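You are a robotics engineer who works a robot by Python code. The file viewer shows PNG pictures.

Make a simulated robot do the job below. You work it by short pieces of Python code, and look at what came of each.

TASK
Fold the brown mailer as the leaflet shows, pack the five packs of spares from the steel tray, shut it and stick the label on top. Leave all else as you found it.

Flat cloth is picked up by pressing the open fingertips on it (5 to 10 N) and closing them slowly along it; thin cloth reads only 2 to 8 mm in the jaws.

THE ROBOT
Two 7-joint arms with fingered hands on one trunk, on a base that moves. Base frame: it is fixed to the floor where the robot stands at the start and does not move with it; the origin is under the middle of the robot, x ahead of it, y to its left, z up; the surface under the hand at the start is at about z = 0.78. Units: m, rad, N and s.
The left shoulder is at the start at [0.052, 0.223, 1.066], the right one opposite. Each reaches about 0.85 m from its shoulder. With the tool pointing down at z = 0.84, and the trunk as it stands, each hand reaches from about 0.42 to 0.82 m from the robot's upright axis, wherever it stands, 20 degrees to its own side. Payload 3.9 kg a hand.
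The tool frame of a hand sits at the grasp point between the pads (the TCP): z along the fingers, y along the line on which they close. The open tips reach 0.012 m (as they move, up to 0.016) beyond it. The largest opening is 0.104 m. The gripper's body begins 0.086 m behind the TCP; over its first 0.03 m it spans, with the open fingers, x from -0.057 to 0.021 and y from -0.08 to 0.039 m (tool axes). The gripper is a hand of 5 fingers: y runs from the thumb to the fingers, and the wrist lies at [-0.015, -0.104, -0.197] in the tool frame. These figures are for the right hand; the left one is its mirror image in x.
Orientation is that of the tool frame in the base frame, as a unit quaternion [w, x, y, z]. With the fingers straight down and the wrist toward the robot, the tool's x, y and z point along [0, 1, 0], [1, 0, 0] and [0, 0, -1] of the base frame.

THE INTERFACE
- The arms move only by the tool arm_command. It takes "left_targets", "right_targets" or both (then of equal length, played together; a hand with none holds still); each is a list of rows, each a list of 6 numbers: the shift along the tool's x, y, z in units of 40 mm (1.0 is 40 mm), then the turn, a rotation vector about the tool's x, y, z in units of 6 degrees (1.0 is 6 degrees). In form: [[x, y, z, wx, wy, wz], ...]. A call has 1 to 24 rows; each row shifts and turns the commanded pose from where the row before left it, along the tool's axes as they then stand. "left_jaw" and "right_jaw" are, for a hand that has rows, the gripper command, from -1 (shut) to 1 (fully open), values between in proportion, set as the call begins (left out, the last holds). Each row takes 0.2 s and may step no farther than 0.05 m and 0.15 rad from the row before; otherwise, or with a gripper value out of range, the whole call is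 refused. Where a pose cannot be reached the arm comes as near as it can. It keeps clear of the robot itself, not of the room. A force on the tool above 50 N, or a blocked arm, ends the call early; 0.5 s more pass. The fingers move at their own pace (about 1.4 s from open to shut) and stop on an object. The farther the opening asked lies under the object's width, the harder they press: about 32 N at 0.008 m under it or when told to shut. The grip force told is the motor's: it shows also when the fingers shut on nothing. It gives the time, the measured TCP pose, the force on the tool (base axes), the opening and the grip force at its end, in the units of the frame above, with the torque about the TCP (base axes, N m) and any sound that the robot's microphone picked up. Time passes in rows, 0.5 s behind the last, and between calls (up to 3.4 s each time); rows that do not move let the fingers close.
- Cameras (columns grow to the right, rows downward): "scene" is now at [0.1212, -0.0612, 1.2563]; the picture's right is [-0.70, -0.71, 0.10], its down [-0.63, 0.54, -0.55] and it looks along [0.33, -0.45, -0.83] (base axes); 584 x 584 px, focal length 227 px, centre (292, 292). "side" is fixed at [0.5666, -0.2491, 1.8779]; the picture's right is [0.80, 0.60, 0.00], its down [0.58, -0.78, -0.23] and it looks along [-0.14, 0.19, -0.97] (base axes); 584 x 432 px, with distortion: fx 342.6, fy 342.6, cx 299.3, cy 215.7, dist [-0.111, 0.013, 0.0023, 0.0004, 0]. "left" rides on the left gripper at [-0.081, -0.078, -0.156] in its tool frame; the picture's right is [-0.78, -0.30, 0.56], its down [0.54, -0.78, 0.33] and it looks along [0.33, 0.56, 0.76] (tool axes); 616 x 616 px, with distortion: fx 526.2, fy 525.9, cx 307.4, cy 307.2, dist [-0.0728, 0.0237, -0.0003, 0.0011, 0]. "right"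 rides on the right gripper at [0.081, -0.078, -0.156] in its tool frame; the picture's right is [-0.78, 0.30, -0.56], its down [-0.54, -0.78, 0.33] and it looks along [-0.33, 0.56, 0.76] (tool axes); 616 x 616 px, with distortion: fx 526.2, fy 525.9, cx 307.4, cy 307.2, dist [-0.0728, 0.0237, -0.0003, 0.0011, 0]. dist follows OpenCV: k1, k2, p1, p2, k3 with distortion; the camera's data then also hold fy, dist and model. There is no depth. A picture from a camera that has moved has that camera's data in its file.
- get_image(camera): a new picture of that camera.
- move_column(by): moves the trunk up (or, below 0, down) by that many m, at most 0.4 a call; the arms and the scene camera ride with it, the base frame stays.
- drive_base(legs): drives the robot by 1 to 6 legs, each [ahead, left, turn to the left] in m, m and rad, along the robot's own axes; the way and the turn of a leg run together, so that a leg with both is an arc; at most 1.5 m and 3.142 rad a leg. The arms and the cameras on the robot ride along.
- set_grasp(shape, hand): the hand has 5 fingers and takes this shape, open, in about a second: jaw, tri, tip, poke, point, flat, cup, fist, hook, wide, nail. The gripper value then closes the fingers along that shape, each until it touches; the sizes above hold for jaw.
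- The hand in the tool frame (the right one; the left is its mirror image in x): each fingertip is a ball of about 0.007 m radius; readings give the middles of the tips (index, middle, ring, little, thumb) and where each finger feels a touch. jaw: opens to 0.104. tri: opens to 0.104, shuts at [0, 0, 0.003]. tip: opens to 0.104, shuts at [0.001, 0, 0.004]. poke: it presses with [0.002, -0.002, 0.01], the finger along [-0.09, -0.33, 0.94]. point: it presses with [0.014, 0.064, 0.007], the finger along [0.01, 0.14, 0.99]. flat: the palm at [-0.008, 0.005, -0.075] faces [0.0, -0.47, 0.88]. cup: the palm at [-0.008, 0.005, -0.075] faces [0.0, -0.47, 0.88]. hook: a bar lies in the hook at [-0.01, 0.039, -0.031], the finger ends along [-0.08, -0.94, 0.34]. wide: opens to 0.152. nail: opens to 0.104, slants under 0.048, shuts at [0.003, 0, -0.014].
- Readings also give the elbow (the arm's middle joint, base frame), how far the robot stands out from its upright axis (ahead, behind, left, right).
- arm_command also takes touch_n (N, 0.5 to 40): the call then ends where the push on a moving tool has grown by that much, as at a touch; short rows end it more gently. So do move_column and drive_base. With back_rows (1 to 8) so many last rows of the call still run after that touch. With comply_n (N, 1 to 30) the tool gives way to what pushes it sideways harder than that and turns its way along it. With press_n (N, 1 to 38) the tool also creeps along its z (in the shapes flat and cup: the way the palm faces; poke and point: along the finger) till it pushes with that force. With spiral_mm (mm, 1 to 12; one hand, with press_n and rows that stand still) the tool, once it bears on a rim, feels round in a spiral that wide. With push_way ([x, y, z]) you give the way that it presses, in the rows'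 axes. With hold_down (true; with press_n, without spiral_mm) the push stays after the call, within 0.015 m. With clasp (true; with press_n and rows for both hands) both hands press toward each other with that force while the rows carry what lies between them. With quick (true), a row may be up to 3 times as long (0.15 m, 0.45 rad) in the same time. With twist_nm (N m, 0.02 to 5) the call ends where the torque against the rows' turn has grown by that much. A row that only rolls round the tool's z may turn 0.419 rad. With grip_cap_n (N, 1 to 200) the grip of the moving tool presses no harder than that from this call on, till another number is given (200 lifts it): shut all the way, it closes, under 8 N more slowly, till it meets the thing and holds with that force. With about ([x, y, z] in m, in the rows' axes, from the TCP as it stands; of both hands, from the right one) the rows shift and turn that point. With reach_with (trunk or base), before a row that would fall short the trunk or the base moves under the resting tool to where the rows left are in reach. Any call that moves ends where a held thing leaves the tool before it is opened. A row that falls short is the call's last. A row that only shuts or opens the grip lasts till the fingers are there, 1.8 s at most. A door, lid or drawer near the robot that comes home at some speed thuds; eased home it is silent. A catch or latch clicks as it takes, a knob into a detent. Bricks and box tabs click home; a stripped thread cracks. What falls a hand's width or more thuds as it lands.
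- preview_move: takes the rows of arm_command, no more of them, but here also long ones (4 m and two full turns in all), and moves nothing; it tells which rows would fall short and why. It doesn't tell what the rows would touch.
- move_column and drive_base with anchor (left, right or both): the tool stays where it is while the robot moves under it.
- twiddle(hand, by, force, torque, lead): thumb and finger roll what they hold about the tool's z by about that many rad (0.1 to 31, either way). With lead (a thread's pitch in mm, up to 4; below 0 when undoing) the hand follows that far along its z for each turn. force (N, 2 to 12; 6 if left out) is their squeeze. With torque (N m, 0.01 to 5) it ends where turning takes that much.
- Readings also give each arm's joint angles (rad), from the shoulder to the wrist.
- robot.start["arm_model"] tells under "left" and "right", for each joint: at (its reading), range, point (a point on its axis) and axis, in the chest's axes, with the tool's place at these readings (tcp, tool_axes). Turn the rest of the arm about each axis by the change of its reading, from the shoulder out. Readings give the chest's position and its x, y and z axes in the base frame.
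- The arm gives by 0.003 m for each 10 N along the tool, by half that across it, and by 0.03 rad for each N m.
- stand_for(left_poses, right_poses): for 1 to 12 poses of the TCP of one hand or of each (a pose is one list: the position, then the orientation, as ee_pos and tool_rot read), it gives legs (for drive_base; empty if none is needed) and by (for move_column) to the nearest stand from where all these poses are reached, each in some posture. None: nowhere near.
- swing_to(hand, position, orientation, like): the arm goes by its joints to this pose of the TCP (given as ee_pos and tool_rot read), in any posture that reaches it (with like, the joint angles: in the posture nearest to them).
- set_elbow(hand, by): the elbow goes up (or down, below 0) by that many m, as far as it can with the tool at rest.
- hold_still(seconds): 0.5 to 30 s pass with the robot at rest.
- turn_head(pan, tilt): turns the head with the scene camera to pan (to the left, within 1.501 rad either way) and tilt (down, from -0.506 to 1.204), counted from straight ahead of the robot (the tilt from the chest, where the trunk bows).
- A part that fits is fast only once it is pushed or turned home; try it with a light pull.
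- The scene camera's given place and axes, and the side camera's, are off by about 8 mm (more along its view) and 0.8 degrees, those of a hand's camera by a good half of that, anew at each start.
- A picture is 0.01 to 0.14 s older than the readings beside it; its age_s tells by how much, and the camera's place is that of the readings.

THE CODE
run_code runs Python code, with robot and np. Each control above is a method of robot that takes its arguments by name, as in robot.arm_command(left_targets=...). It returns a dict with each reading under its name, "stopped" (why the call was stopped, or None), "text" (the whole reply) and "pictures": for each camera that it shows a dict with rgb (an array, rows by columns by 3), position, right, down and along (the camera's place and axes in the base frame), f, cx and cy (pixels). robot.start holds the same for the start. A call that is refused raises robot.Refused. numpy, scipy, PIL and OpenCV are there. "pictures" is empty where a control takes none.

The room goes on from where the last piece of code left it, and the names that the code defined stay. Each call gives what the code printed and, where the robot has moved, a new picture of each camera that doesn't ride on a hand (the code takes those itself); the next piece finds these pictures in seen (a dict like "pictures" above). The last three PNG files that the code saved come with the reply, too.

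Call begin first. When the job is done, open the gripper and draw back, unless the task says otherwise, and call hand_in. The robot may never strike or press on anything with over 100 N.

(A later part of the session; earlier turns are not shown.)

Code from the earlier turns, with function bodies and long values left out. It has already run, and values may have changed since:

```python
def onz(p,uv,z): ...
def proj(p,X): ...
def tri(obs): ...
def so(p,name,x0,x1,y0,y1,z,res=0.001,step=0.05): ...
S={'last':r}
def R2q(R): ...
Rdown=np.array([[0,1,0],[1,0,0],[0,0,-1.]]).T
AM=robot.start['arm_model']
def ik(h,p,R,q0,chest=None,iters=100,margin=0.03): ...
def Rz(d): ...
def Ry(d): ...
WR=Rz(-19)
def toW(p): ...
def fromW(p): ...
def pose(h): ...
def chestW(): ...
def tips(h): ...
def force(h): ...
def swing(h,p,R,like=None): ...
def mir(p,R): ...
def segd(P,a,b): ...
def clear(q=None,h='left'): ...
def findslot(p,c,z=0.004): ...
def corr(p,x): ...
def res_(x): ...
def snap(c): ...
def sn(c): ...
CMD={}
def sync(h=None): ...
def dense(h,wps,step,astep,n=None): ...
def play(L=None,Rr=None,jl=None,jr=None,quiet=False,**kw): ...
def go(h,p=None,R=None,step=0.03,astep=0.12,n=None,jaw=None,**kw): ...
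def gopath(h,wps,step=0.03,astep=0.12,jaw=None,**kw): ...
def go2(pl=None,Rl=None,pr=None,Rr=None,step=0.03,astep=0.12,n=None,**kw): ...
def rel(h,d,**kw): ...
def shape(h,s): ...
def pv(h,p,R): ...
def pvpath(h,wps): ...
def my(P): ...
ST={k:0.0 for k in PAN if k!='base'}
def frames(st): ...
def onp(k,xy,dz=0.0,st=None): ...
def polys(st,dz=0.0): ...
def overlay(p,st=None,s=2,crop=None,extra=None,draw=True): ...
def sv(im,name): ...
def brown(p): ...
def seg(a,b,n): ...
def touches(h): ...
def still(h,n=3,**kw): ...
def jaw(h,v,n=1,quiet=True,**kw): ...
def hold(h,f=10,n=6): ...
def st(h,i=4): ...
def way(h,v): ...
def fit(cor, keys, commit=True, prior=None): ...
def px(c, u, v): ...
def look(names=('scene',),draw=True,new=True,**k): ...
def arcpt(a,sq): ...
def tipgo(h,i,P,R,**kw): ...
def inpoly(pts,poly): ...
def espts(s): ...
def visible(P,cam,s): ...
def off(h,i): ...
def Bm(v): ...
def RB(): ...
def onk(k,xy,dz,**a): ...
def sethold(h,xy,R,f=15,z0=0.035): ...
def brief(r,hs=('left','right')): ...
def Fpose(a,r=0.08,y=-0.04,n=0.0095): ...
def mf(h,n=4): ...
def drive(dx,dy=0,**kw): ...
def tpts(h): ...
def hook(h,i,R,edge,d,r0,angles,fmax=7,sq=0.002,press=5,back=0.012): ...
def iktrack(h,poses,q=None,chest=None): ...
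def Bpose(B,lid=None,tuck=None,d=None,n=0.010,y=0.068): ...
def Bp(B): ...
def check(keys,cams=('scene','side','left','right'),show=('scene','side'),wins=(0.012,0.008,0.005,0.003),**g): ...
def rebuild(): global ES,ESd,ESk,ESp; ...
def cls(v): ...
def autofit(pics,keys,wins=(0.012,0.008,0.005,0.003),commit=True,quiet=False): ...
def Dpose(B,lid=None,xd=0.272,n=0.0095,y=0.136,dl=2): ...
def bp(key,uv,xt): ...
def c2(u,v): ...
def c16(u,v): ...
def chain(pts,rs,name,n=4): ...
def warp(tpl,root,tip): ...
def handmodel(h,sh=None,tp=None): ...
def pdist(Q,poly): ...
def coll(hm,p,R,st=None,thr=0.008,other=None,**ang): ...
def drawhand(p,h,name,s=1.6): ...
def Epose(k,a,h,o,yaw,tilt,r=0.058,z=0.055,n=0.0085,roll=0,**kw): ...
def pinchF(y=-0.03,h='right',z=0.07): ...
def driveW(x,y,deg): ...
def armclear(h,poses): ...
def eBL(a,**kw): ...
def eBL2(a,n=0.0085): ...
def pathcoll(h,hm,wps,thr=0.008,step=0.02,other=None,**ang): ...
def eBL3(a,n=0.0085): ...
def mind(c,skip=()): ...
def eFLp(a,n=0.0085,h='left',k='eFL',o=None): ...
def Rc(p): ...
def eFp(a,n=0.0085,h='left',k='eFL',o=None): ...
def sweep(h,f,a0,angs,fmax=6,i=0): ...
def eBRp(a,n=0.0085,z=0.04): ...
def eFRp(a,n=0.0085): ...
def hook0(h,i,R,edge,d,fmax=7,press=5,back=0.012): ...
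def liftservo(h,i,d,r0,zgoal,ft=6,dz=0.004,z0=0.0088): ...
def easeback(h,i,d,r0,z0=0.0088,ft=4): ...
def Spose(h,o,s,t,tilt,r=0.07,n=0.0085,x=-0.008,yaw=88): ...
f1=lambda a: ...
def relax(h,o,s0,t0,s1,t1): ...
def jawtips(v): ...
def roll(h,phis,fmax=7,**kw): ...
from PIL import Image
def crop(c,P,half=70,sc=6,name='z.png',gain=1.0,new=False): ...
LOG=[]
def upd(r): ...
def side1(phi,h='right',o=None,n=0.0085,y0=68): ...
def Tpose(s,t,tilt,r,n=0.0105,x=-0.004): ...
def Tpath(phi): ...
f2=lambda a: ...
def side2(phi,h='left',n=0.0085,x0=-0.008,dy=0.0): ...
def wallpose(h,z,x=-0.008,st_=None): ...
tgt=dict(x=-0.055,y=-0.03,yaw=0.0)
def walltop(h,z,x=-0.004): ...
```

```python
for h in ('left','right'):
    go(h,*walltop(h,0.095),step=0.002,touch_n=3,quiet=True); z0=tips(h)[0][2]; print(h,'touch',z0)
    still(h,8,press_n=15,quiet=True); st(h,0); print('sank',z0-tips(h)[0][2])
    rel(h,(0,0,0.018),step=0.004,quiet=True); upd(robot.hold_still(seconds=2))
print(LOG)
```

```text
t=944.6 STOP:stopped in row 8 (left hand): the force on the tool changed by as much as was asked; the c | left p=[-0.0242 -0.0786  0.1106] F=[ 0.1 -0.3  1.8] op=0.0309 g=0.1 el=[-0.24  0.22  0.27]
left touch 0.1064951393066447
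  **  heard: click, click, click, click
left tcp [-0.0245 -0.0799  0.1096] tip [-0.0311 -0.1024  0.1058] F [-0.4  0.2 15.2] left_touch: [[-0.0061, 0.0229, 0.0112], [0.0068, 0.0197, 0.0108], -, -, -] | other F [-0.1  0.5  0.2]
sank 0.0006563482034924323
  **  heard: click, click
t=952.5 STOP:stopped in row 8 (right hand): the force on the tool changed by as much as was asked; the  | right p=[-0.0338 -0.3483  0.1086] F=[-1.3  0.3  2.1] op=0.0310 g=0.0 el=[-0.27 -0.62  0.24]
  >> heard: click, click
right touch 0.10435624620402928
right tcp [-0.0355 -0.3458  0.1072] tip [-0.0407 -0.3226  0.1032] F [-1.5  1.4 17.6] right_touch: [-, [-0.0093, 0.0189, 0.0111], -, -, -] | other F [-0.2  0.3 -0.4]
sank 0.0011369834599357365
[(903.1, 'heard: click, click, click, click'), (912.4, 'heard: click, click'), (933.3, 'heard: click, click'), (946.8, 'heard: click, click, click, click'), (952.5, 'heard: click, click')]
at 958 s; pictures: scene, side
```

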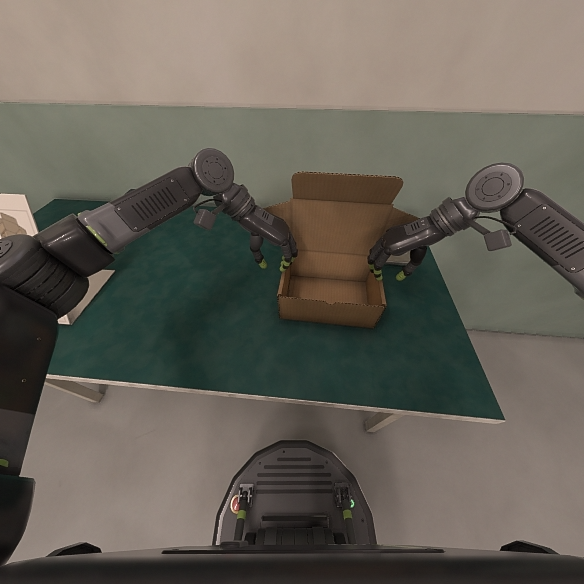

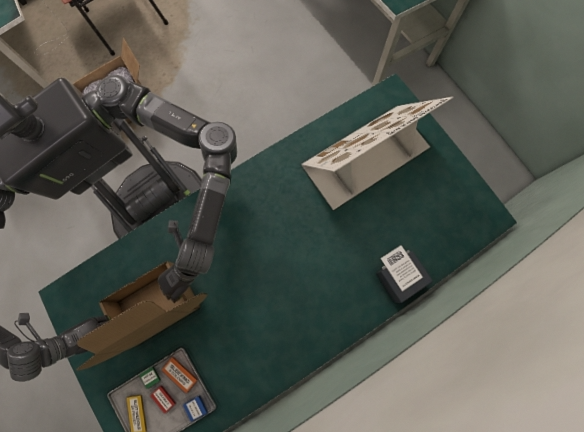

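```python
play(L=[CMD['left']]*4,Rr=[CMD['right']]*4,jl=-0.25,jr=-0.25,quiet=True)
go2(*wallpose('left',0.125,-0.012),*wallpose('right',0.125,-0.012),quiet=True)
check(['x','y','yaw'],show=('scene',))
go2(*wallpose('left',0.065),*wallpose('right',0.065),step=0.015)
play(L=[CMD['left']]*10,Rr=[CMD['right']]*10,jl=-1,jr=-1,grip_cap_n=7); print(touches('left'),touches('right'))
dl=pose('left')[0]-wallpose('left',0.065)[0]; dr=pose('right')[0]-wallpose('right',0.065)[0]; print(dl,dr)
s0={k:ST[k] for k in tgt}; L=[];Rr_=[]
for u in np.linspace(0,1,21)[1:]:
    s={k:s0[k]+(tgt[k]-s0[k])*u for k in tgt}; zz=0.065+0.001*min(1,u*10,(1-u)*10)
    L.append(wallpose('left',zz,st_=s)); Rr_.append(wallpose('right',zz,st_=s))
play(L=L,Rr=Rr_)
play(L=[CMD['left']]*5,Rr=[CMD['right']]*5,jl=-0.25,jr=-0.25,grip_cap_n=200,quiet=True)
ST.update(tgt)
go2(*wallpose('left',0.135,-0.02),*wallpose('right',0.135,-0.02),quiet=True)
check(['x','y','yaw','B','lid','F'],show=('scene','side'))
```

```text
{'x': -0.0253, 'y': -0.2167, 'yaw': -1.9} {} [[0.1, 0.2, -0.4], [0.0, -0.1, 0.3], [-0.2, -0.5, 1.0], [0.0, 0.3, 1.2]]
t=961.7 | left p=[-0.0313 -0.1002  0.0579] F=[-0.2 -0.6 -0.5] op=0.0361 g=0.2 el=[-0.24  0.2   0.25] | right p=[-0.0378 -0.3345  0.057 ] F=[0.1 0.3 0.9] op=0.0380 g=0.0 el=[-0.27 -0.62  0.22]
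t=965.2 | left p=[-0.0305 -0.1015  0.0578] F=[-0.  -3.9  1.6] op=0.0017 g=6.6 el=[-0.23  0.2   0.25] | right p=[-0.0377 -0.3319  0.0553] F=[0.1 4.6 0. ] op=0.0027 g=6.3 el=[-0.27 -0.62  0.22]
left_touch: [[-0.0073, 0.004, 0.0049], [0.0112, 0.0043, 0.0043], [0.0272, 0.0049, 0.0007], [0.0421, 0.0039, -0.0121], [-0.0004, -0.0053, 0.0028]] right_touch: [[0.0061, 0.0052, 0.0048], [-0.0107, 0.0057, 0.0046], [-0.0283, 0.0052, 0.0007], [-0.0435, 0.0042, -0.0119], [-0.0005, -0.0053, 0.003]]
[-0.0009  0.0005 -0.0072] [-0.0006 -0.001  -0.0097]
t=969.6 | left p=[-0.0616  0.0866  0.0607] F=[-0.5 -5.6 -2.2] op=0.0031 g=7.0 el=[-0.32  0.31  0.25] | right p=[-0.0642 -0.1444  0.055 ] F=[-1.   4.6  4. ] op=0.0026 g=6.8 el=[-0.19 -0.51  0.21]
{'x': -0.0536, 'y': -0.0286, 'yaw': -0.5, 'B': 86.5, 'lid': 7.5, 'F': 87.1} {'B': 55, 'lid': 42, 'F': 187} [[-0.5, -0.5, -0.5], [-1.3, 0.0, 0.5], [1.6, -0.1, 0.6], [0.2, 0.6, 1.4]]
at 974 s; pictures: scene, side, scene_o.png, side_o.png
```

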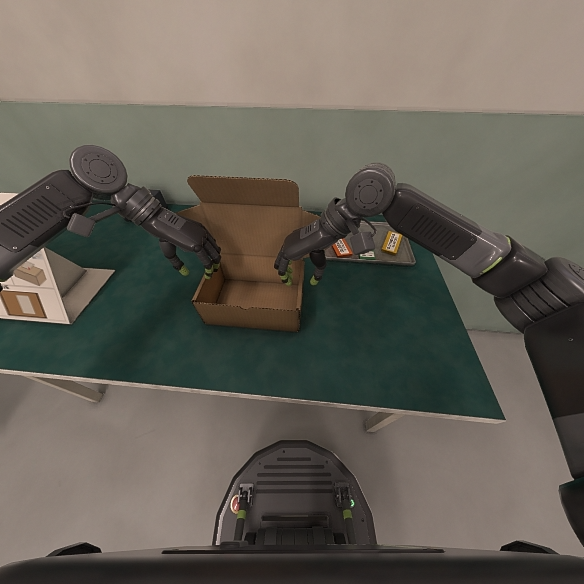

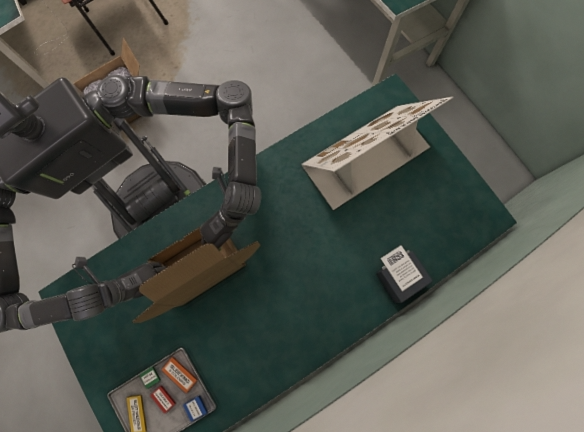

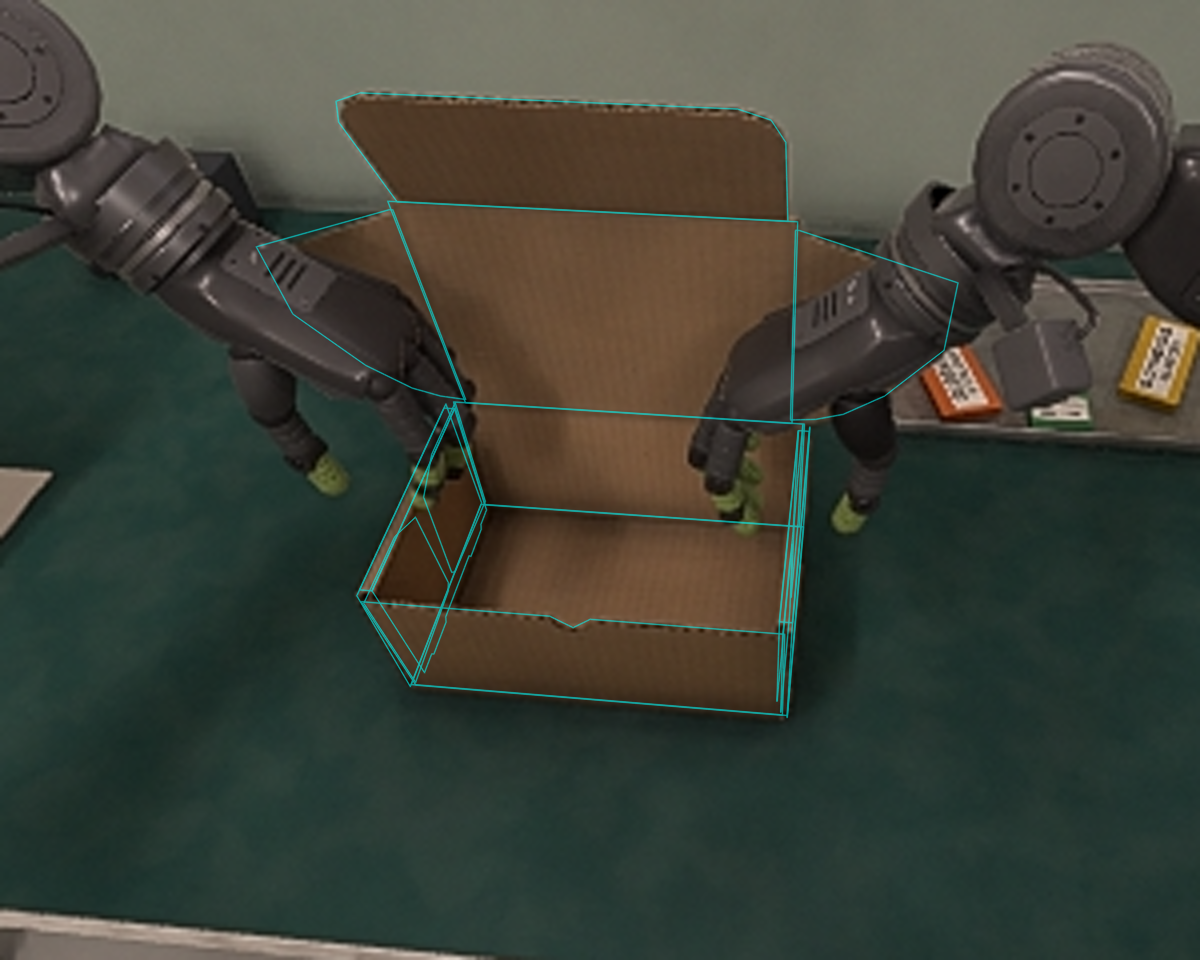

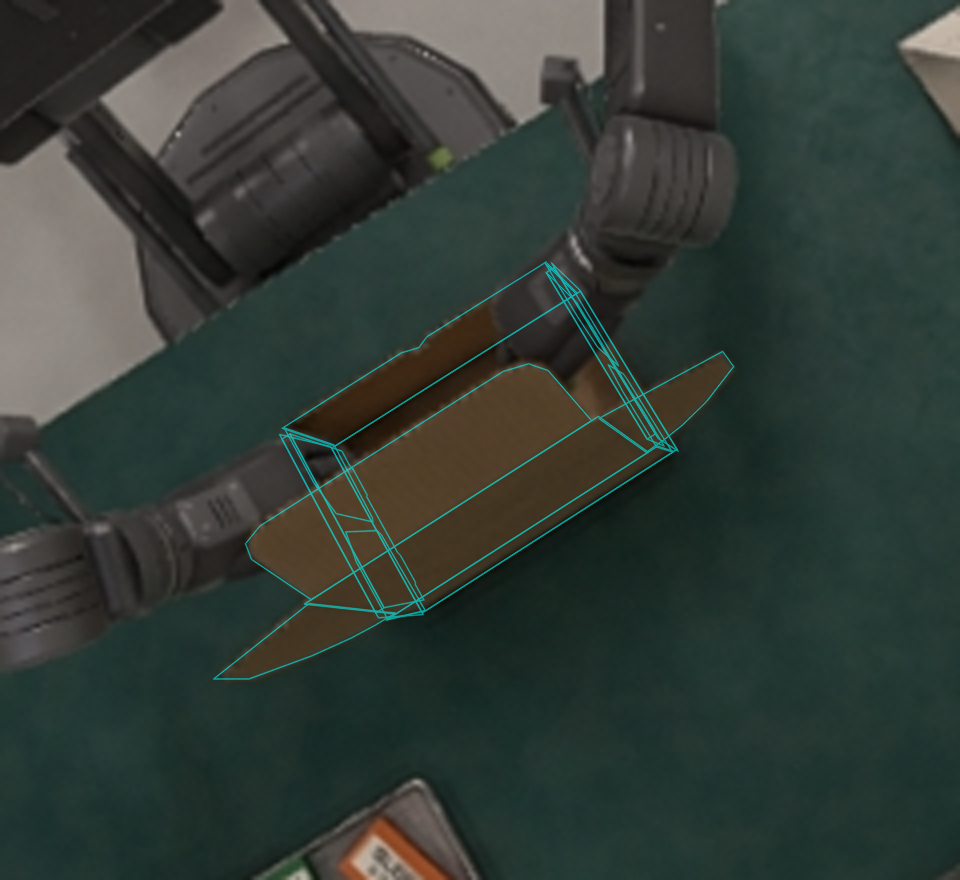

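```python
sync()
go2((-0.17,0.2,0.19),Rz(-50)@Rdown,(-0.08,-0.27,0.15),Rz(75)@Rdown); sync()
print(clear())
drive(0.05,-0.035)
jaw('right',1,5)
w=[((0.02,-0.36,0.15),Rz(40)@Rdown),((0.12,-0.36,0.13),Rz(25)@Ry(-5)@Rdown)]
print(pathcoll('right',handmodel('right'),w,0.03))
gopath('right',w); sync()
S['t1']=snap('right'); S['side']=snap('side'); S['scene']=snap('scene')
Image.fromarray(S['t1']['rgb']).resize((1232,1232),Image.BICUBIC).save('t1.png')
so(S['side'],'ts.png',0.11,0.37,-0.52,-0.18,0.022,res=0.0004,step=0.02)
```

```text
t=976.0 | left p=[-0.1712  0.1975  0.1875] F=[ 0.8  1.  -0.8] op=0.0354 g=0.0 el=[-0.5   0.38  0.29] | right p=[-0.0809 -0.2704  0.1507] F=[-0.  -0.2  0.3] op=0.0362 g=0.1 el=[-0.25 -0.62  0.25]
0.194
[-0.5075 -0.201   0.    ] 4.733350901242501 None
{('dR', 'middle'): 27.9}
t=986.6 | right p=[ 0.118  -0.3608  0.1316] F=[-0.1  0.4  0.6] op=0.0961 g=0.1 el=[-0.19 -0.64  0.25]
at 989 s; pictures: scene, side, t1.png, ts.png
```

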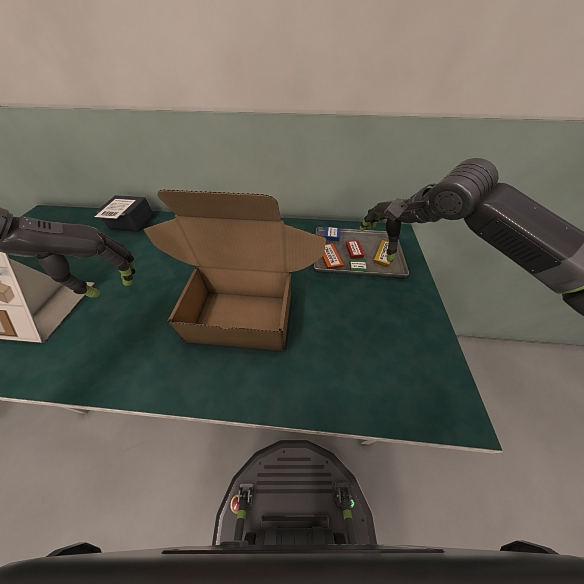

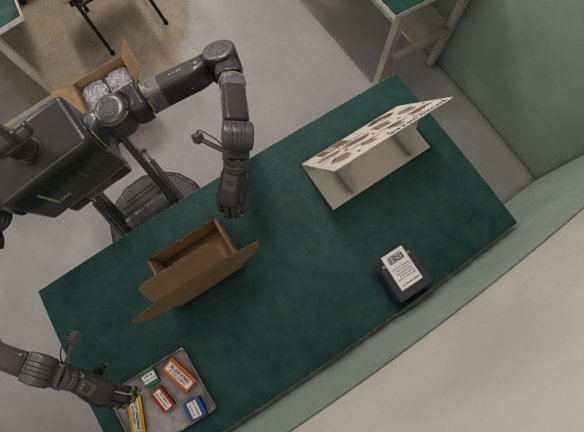

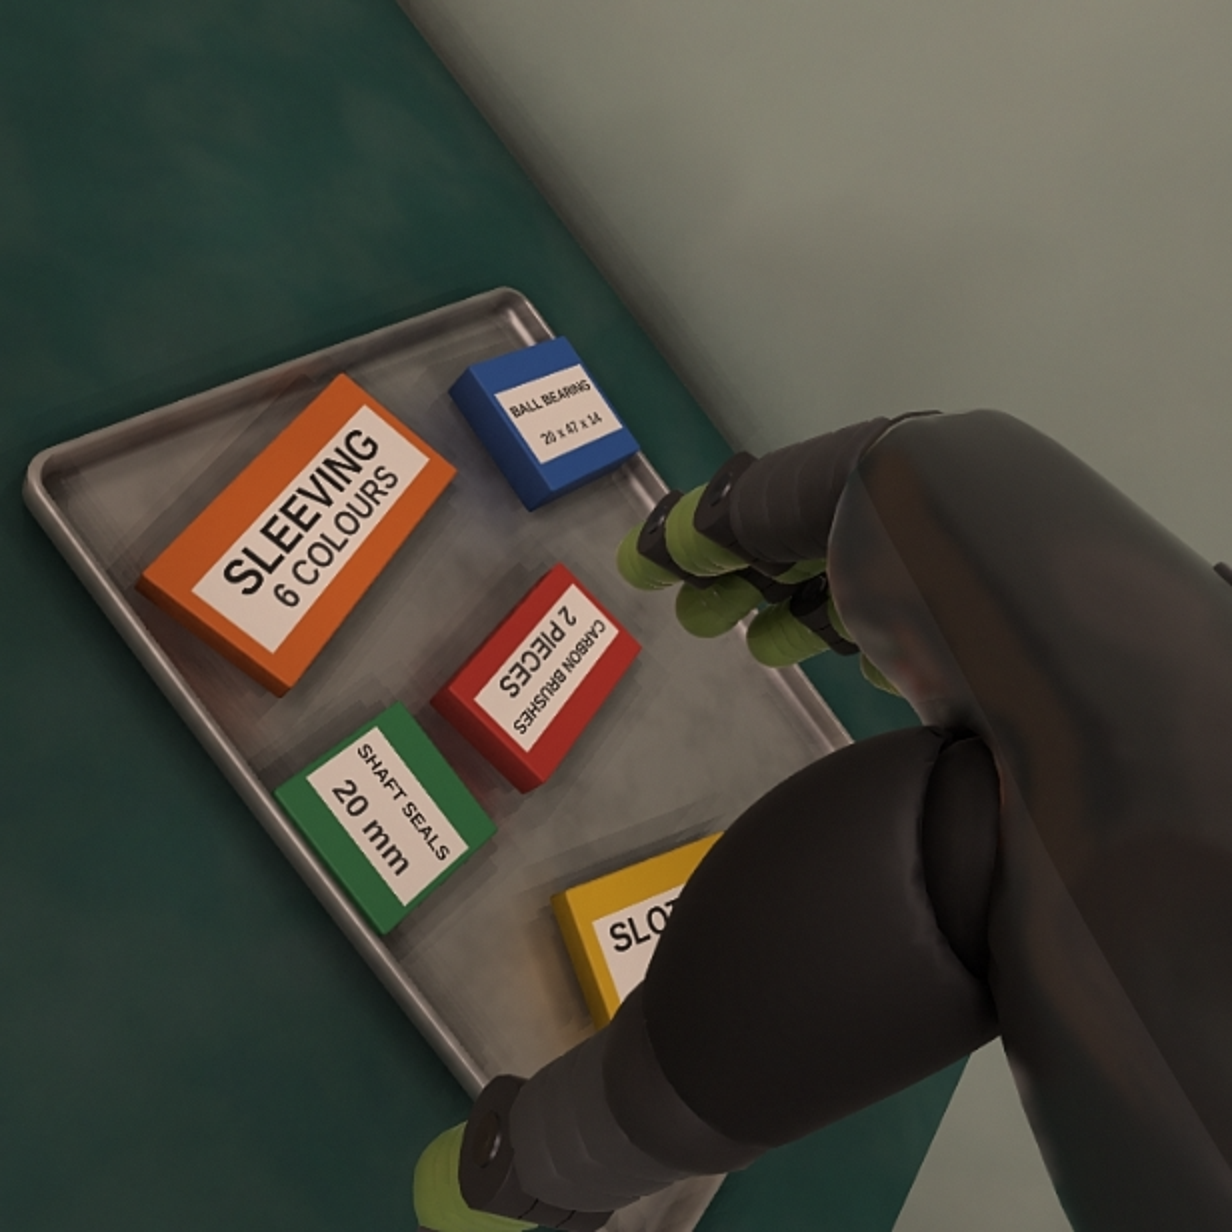

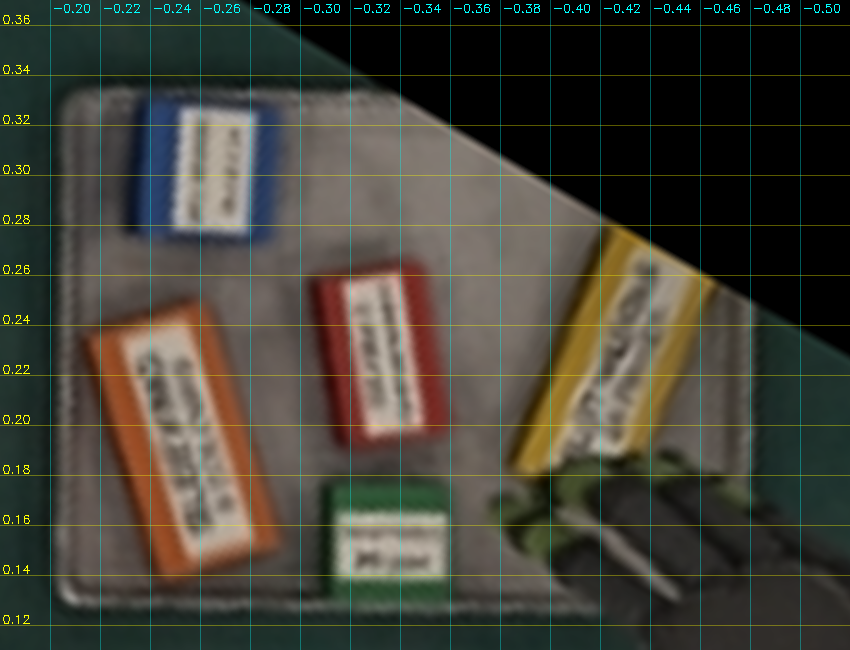

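```python
go('right',(0.16,-0.49,0.13),Rz(35)@Ry(-5)@Rdown); sync()
S['t2']=snap('right')
Image.fromarray(S['t2']['rgb']).resize((1232,1232),Image.BICUBIC).save('t2.png')
```

```text
t=992.1 | right p=[ 0.1633 -0.4898  0.1308] F=[0.  0.2 0.4] op=0.0961 g=0.1 el=[-0.21 -0.66  0.25]
at 993 s; pictures: scene, side, t2.png
```

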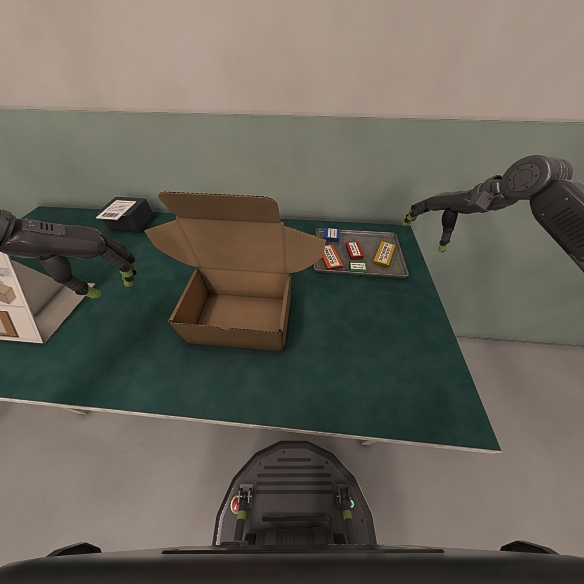

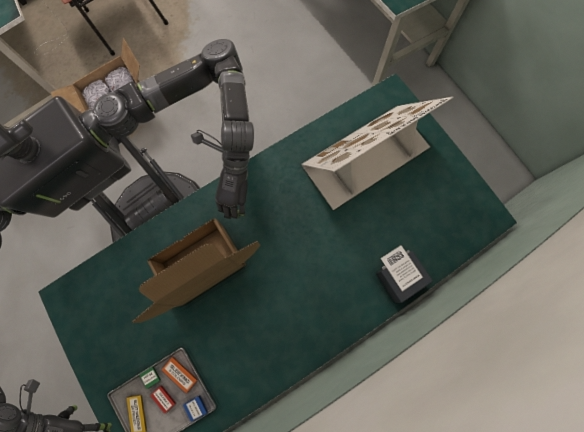

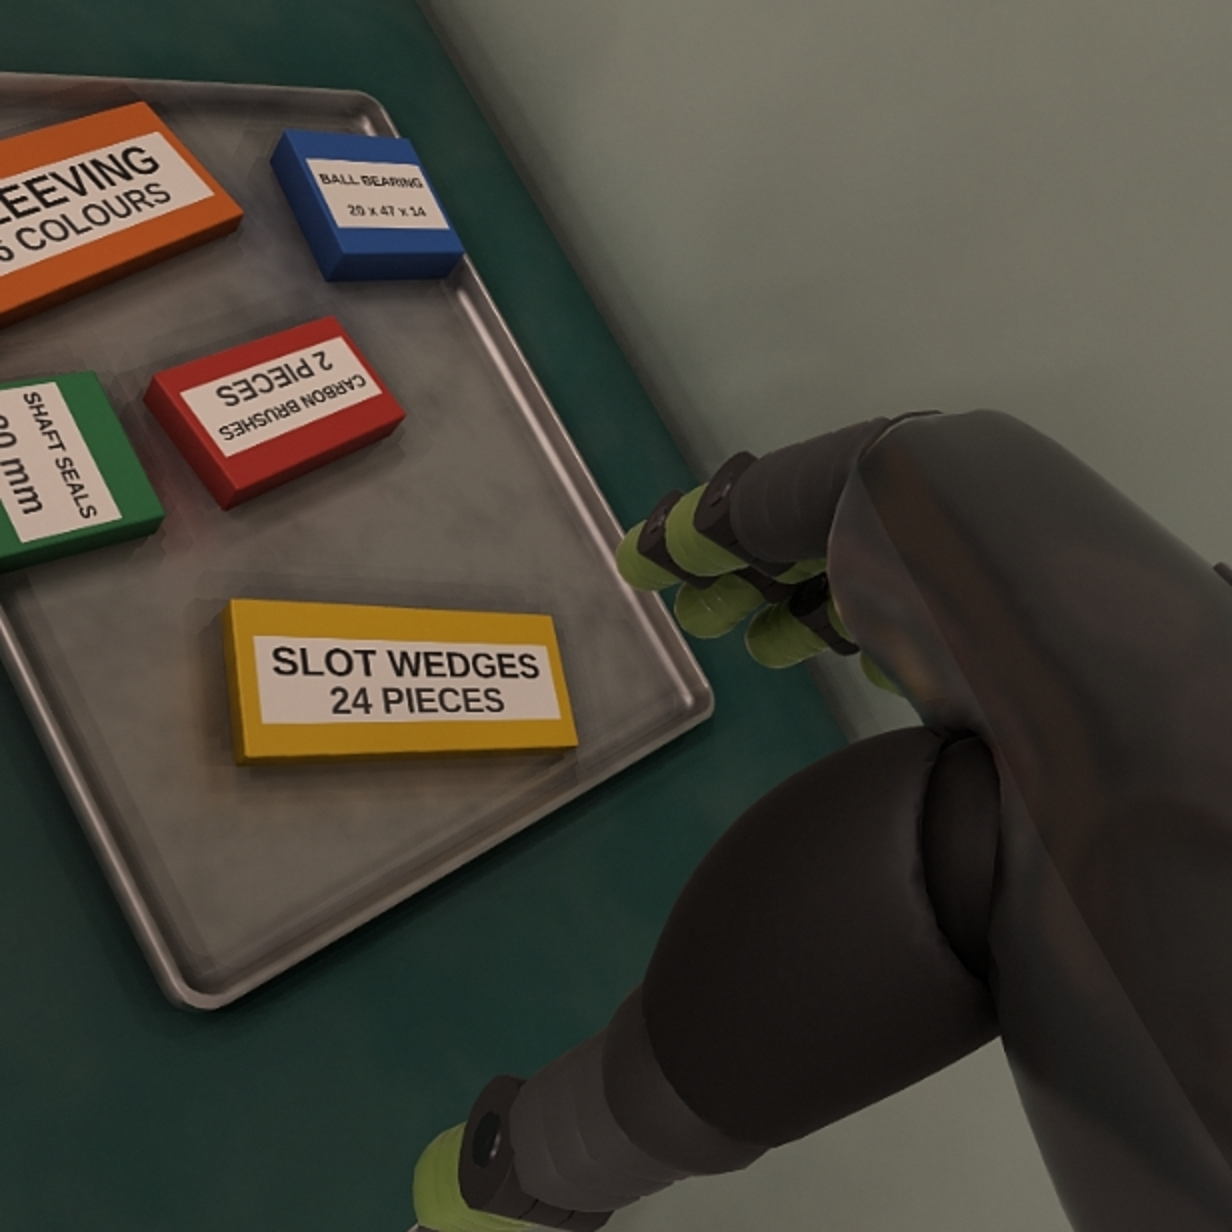

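```python
from scipy.optimize import least_squares
# corner order: near-left, far-left, far-right, near-right (robot's view)
obs={'orange':{'t1':[(143,575),(345,373),(457,470),(287,688)],'t2':[None,(143,101),(243,213),None]},
 'blue':{'t1':[(466,371),(565,337),(640,446),(549,494)],'t2':[(286,130),(409,139),(463,250),(344,254)]},
 'red':{'t1':[(446,689),(561,563),(642,648),(540,781)],'t2':[(155,375),(333,316),(405,412),(232,493)]},
 'green':{'t1':[(277,792),(400,701),(496,829),(387,932)],'t2':[None,(96,371),(165,514),None]},
 'yellow':{'t1':[(565,892),None,None,None],'t2':[(230,600),(553,616),(578,745),(245,757)]}}
init={'orange':(0.19,-0.255,17,0.1,0.05),'blue':(0.3,-0.265,0,0.055,0.055),'red':(0.23,-0.335,8,0.07,0.04),'green':(0.155,-0.335,0,0.05,0.05),'yellow':(0.225,-0.425,-22,0.1,0.04)}
def pc(x): return (Rz(x[2])@np.array([[-x[3]/2,x[4]/2,0],[x[3]/2,x[4]/2,0],[x[3]/2,-x[4]/2,0],[-x[3]/2,-x[4]/2,0]]).T).T+[x[0],x[1],x[5]]
PK={}
for k in obs:
    def res(x):
        C=pc(x); o=[]
        for c,l in obs[k].items():
            for i,uv in enumerate(l):
                if uv is not None: o+=list(proj(S[c],C[i])[0]-(np.array(uv)/2-0.25))
        return o
    s=least_squares(res,[*init[k],0.02],x_scale=[0.01,0.01,5,0.01,0.01,0.01]); PK[k]=s.x; print(k,s.x.round(4),np.abs(s.fun).max().round(1))
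print(tri([(S['t1'],np.array((512,290))/2),(S['t2'],np.array((368,93))/2)]))
for k,(c,uvb,i) in {'blue':('t2',(329,280),3),'red':('t2',(225,509),3),'green':('t2',(157,531),2),'orange':('t2',(236,230),2),'yellow':('t2',(236,764),3)}.items():
    C=pc(PK[k])[i]; zz=np.linspace(-0.01,0.02,61); e=[np.linalg.norm(proj(S[c],np.array([C[0],C[1],z]))[0]-np.array(uvb)/2) for z in zz]; print(k,'bottom',zz[int(np.argmin(e))],min(e))
```

```text
orange [ 0.1933 -0.2596 17.0138  0.1042  0.0486  0.0121] 0.5
blue [ 0.3038 -0.2669 -3.6483  0.0546  0.0525  0.0179] 1.8
red [ 0.229  -0.3393  9.0637  0.0705  0.0408  0.0147] 1.7
green [ 0.1528 -0.3429 -0.2161  0.0469  0.0469  0.013 ] 1.2
yellow [  0.2242  -0.4364 -22.0366   0.1089   0.0455   0.0111] 0.6
(array([ 0.3314, -0.2151,  0.0128]), [0.9336629688081819, 0.9792542393659697])
blue bottom 0.004 1.7895001352023008
red bottom 0.004 2.039280352519681
green bottom 0.003000000000000001 0.6762997574284627
orange bottom 0.0034999999999999996 1.3618250282708415
yellow bottom 0.004 0.230127081576165
at 993 s; pictures: none, as the robot has not moved
```

```python
def PW(p,R): return [float(v) for v in fromW(p)]+list(R2q(WR@R))
GR={k:(np.array([x[0],x[1],0.014]),Rz(x[2]+90)@Rdown) for k,x in PK.items()}
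for k,(p,R) in GR.items():
    r=robot.stand_for(right_poses=[PW(p,R),PW(p+[0,0,0.12],R)]); print(k,r['text'][:200])
print(S['last']['right_joint angles'],AM['right']['range'])
```

```text
orange legs: [[0.075, 0.0, 0.0], [0.0, 0.0, 0.524]]
by: 0.0
blue legs: [[0.225, 0.075, 0.0], [0.0, 0.0, 0.262]]
by: 0.1
red legs: [[0.225, 0.075, 0.0], [0.0, 0.0, 0.262]]
by: 0.1
green legs: [[0.15, 0.0, 0.0]]
by: 0.0
yellow legs: [[0.15, 0.0, 0.0]]
by: 0.0
[1.456, 0.93, -1.056, 1.265, 1.524, -1.11, -0.286] [[-1.15192, 2.96706], [-0.40143, 2.56563], [-2.56563, 2.56563], [0.03491, 2.51327], [-2.86234, 2.86234], [-2.00713, 2.00713], [-3.00197, 3.00197]]
at 997 s; pictures: scene, side
```

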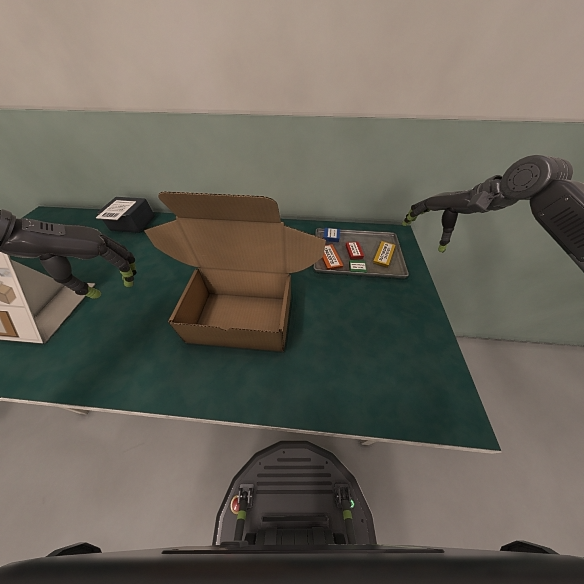

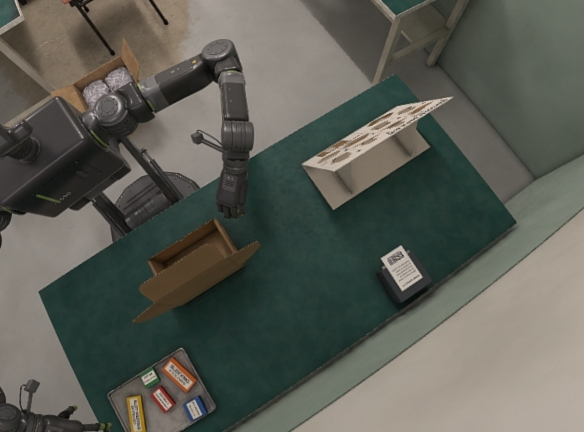

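```python
S['scene']=snap('scene'); ax=toW([*S['last']['robot x, y, heading'][:2],0.78]); hd=np.degrees(S['last']['robot x, y, heading'][2])+19
for z in (-0.68,-0.58,-0.48):
    print(z,((onz(S['scene'],np.array([(212,545),(222,490),(245,458),(290,440),(335,458),(360,490),(375,545)],float),z)-ax)@Rz(hd))[:,:2].round(2).tolist())
c0,R0c=chestW()
def chestAt(x,y,deg):
    Q=Rz(deg-hd); return np.array([x,y,0])+Q@(c0-ax*[1,1,0]),Q@R0c
qs=np.array([1.5,0.7,-1.3,1.2,1.7,-1.2,-0.9])
boxp=[(Bm((0,y,z)),RB()@Rz(82)@Rdown) for y,z in ((-0.04,0.13),(0.034,0.02),(-0.036,0.02))]
for stand in ((-0.44,-0.22,30),(-0.44,-0.22,45),(-0.42,-0.2,40),(-0.41,-0.17,45),(-0.46,-0.25,45)):
    ch=chestAt(*stand); o=[]
    for k,(p,R) in list(GR.items())+[('box',b) for b in boxp]:
        q,e=ik('right',p,R,qs,ch); rg=np.array(AM['right']['range']); o.append((k,round(e*1000),round(float(q[3]),2),round(float(min((q-rg[:,0]).min(),(rg[:,1]-q).min())),2)))
    print(stand,o)
```

```text
-0.68 [[-0.04, 0.28], [0.11, 0.28], [0.21, 0.2], [0.27, 0.01], [0.21, -0.18], [0.11, -0.26], [-0.03, -0.29]]
-0.58 [[-0.02, 0.26], [0.11, 0.25], [0.21, 0.18], [0.26, 0.01], [0.21, -0.16], [0.11, -0.24], [-0.02, -0.26]]
-0.48 [[-0.0, 0.24], [0.12, 0.23], [0.2, 0.17], [0.25, 0.01], [0.2, -0.15], [0.12, -0.22], [-0.0, -0.24]]
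(-0.44, -0.22, 30) [('orange', 0, 1.29, 0.73), ('blue', 0, 0.76, 0.73), ('red', 0, 1.15, 0.7), ('green', 0, 1.63, 0.83), ('yellow', 0, 1.38, 0.77), ('box', 0, 2.23, 0.28), ('box', 0, 2.0, 0.51), ('box', 0, 2.19, 0.32)]
(-0.44, -0.22, 45) [('orange', 0, 1.49, 0.66), ('blue', 0, 1.07, 0.75), ('red', 0, 1.33, 0.53), ('green', 0, 1.76, 0.54), ('yellow', 0, 1.48, 0.43), ('box', 0, 2.44, 0.07), ('box', 0, 2.22, 0.29), ('box', 0, 2.4, 0.11)]
(-0.42, -0.2, 40) [('orange', 0, 1.54, 0.72), ('blue', 0, 1.12, 0.8), ('red', 0, 1.37, 0.6), ('green', 0, 1.79, 0.59), ('yellow', 0, 1.51, 0.48), ('box', 0, 2.47, 0.04), ('box', 0, 2.25, 0.26), ('box', 0, 2.43, 0.08)]
(-0.41, -0.17, 45) [('orange', 0, 1.62, 0.56), ('blue', 0, 1.22, 0.62), ('red', 0, 1.42, 0.43), ('green', 0, 1.81, 0.47), ('yellow', 0, 1.5, 0.38), ('box', 34, 2.48, 0.03), ('box', 0, 2.42, 0.09), ('box', 24, 2.48, 0.03)]
(-0.46, -0.25, 45) [('orange', 0, 1.39, 0.72), ('blue', 0, 0.92, 0.81), ('red', 0, 1.24, 0.61), ('green', 0, 1.7, 0.6), ('yellow', 0, 1.44, 0.49), ('box', 0, 2.32, 0.19), ('box', 0, 2.09, 0.42), ('box', 0, 2.28, 0.23)]
at 999 s; pictures: none, as the robot has not moved
```

```python
go('right',(0.02,-0.6,0.14),Rz(55)@Rdown); shape('right','tri'); sync()
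driveW(-0.44,-0.21,30); print(clear())
TT={}
for v in (1,0.3,-0.3):
    jaw('right',v,6); TT[v]=np.array(S['last']['right_fingertips']); print(v,S['last']['right_opening'],TT[v].round(4).tolist())
r=upd(robot.turn_head(pan=-0.35,tilt=0.8)); sync()
check(['x','y','yaw'],show=('scene',))
```

```text
t=1003.4 | right p=[ 0.0186 -0.5997  0.1383] F=[-0.   0.9  0. ] op=0.0961 g=0.0 el=[-0.32 -0.73  0.26]
[-0.1742, -0.4046, 0.196] None
[-0.4386 -0.2127  0.    ] 30.229972784564136
t=1007.4 | left p=[-0.2451  0.2868  0.1888] F=[-1.1 -0.3  0.3] op=0.0354 g=0.1 el=[-0.62  0.31  0.29] | right p=[ 0.2081 -0.3448  0.1367] F=[ 0.2 -0.5  0.4] op=0.0952 g=0.1 el=[-0.05 -0.6   0.26]
0.165
1 0.0952 [[0.0069, 0.0583, 0.0029], [-0.0082, 0.0584, 0.003], [-0.0246, -0.0065, -0.0551], [-0.0365, -0.008, -0.0624], [-0.0004, -0.0605, 0.0011]]
0.3 0.0669 [[0.0087, 0.041, 0.0037], [-0.0087, 0.042, 0.0033], [-0.0241, -0.0072, -0.0549], [-0.0362, -0.0081, -0.062], [0.0003, -0.042, 0.0028]]
-0.3 0.0365 [[0.0085, 0.0248, 0.0036], [-0.009, 0.0251, 0.0045], [-0.0249, -0.0063, -0.0567], [-0.0362, -0.0086, -0.0622], [0.0002, -0.0257, 0.0034]]
{'x': -0.0549, 'y': -0.0283, 'yaw': -0.6} {} [[1.1, -1.4, -0.3], [-0.6, -0.3, 0.5], [-0.5, 1.8, -1.0], [0.0, 0.0, 0.0]]
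at 1015 s; pictures: scene, side, scene_o.png
```

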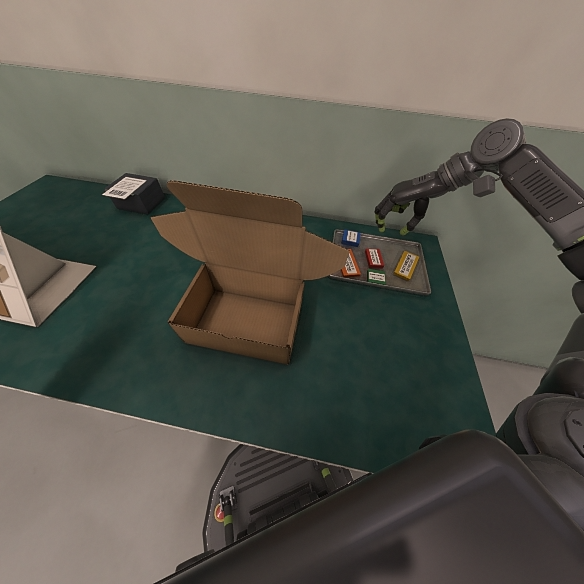

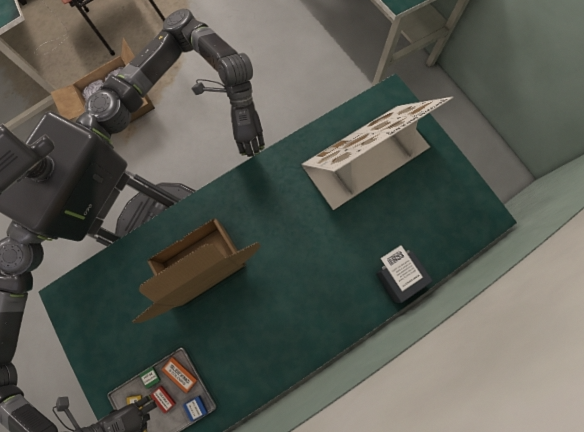

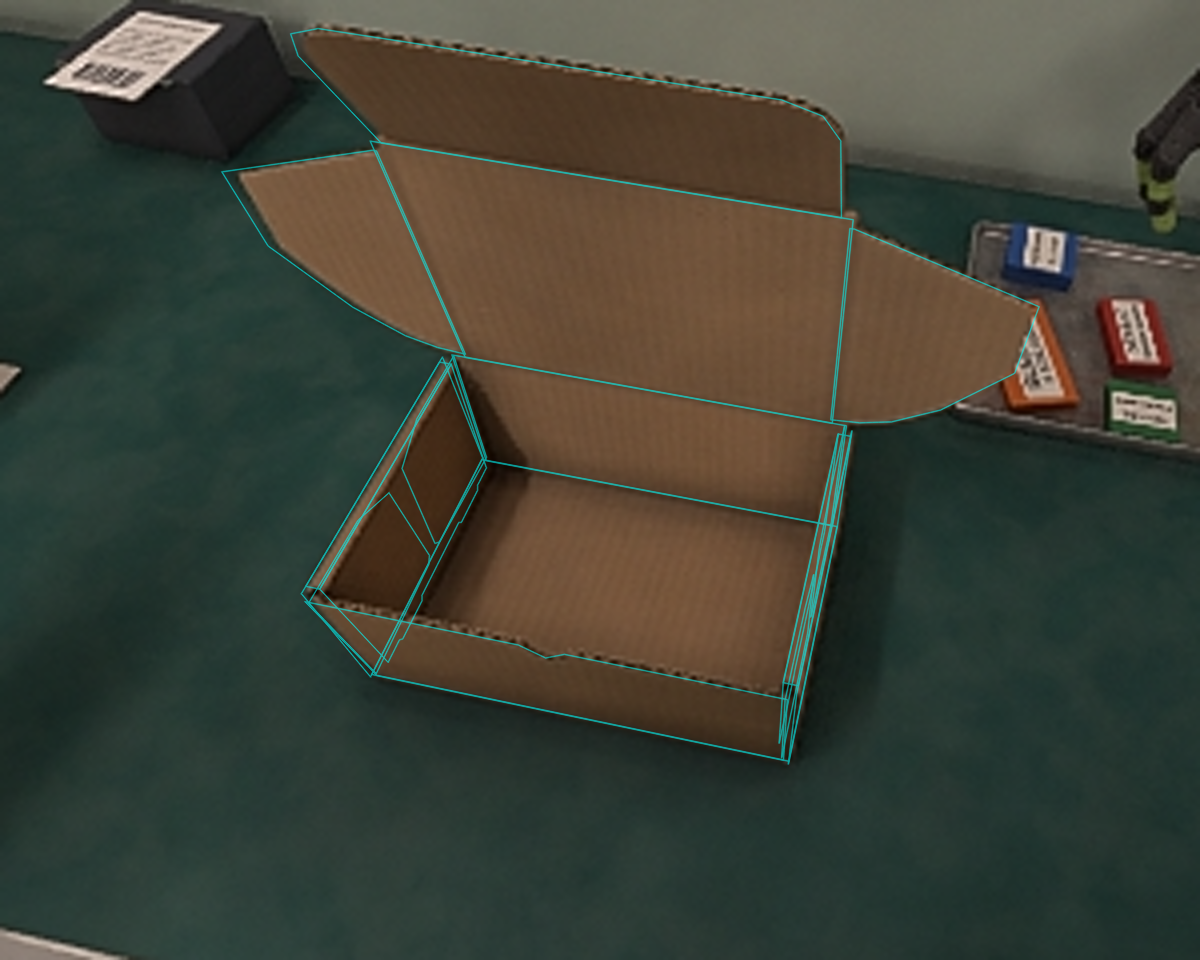

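```python
import cv2
def v4(op): return float(np.interp(op,[0.0365,0.0669,0.0952],[-0.3,0.3,1.0]))
def hover(k,gap=0.011,z=0.075,along=0.0,side=0.0,yaw=90):
    x=PK[k]; R=Rz(x[2]+yaw)@Rdown; w=x[4] if yaw==90 else x[3]
    p=np.array([x[0],x[1],0.0])+Rz(x[2])@[along,side,0]
    sync('right'); go('right',p+[0,0,z],R,jaw=v4(w+gap),quiet=True); still('right',2,quiet=True); sync('right')
    S['g']=(p,R); S['right']=snap('right'); x0,y0=p[0]-0.08,p[1]-0.08
    so(S['right'],'h.png',x0,x0+0.16,y0,y0+0.16,x[5],res=0.0002,step=0.02)
    im=cv2.imread('h.png'); f=lambda P:(int((y0+0.16-P[1])/0.0002),int((x0+0.16-P[0])/0.0002))
    cv2.polylines(im,[np.array([f(c) for c in pc(x)])],True,(255,255,0),1)
    for i in (0,1,4): cv2.circle(im,f(p+R@off('right',i)),int(0.0075/0.0002),(0,255,255),1)
    cv2.imwrite('h.png',im); print(S['last']['right_opening'])
hover('orange',side=-0.001,along=-0.004)
so(S['t1'],'t1o.png',0.11,0.35,-0.42,-0.19,0.008,res=0.0003,step=0.02)
```

```text
0.0581
at 1016 s; pictures: scene, side, h.png, t1o.png
```

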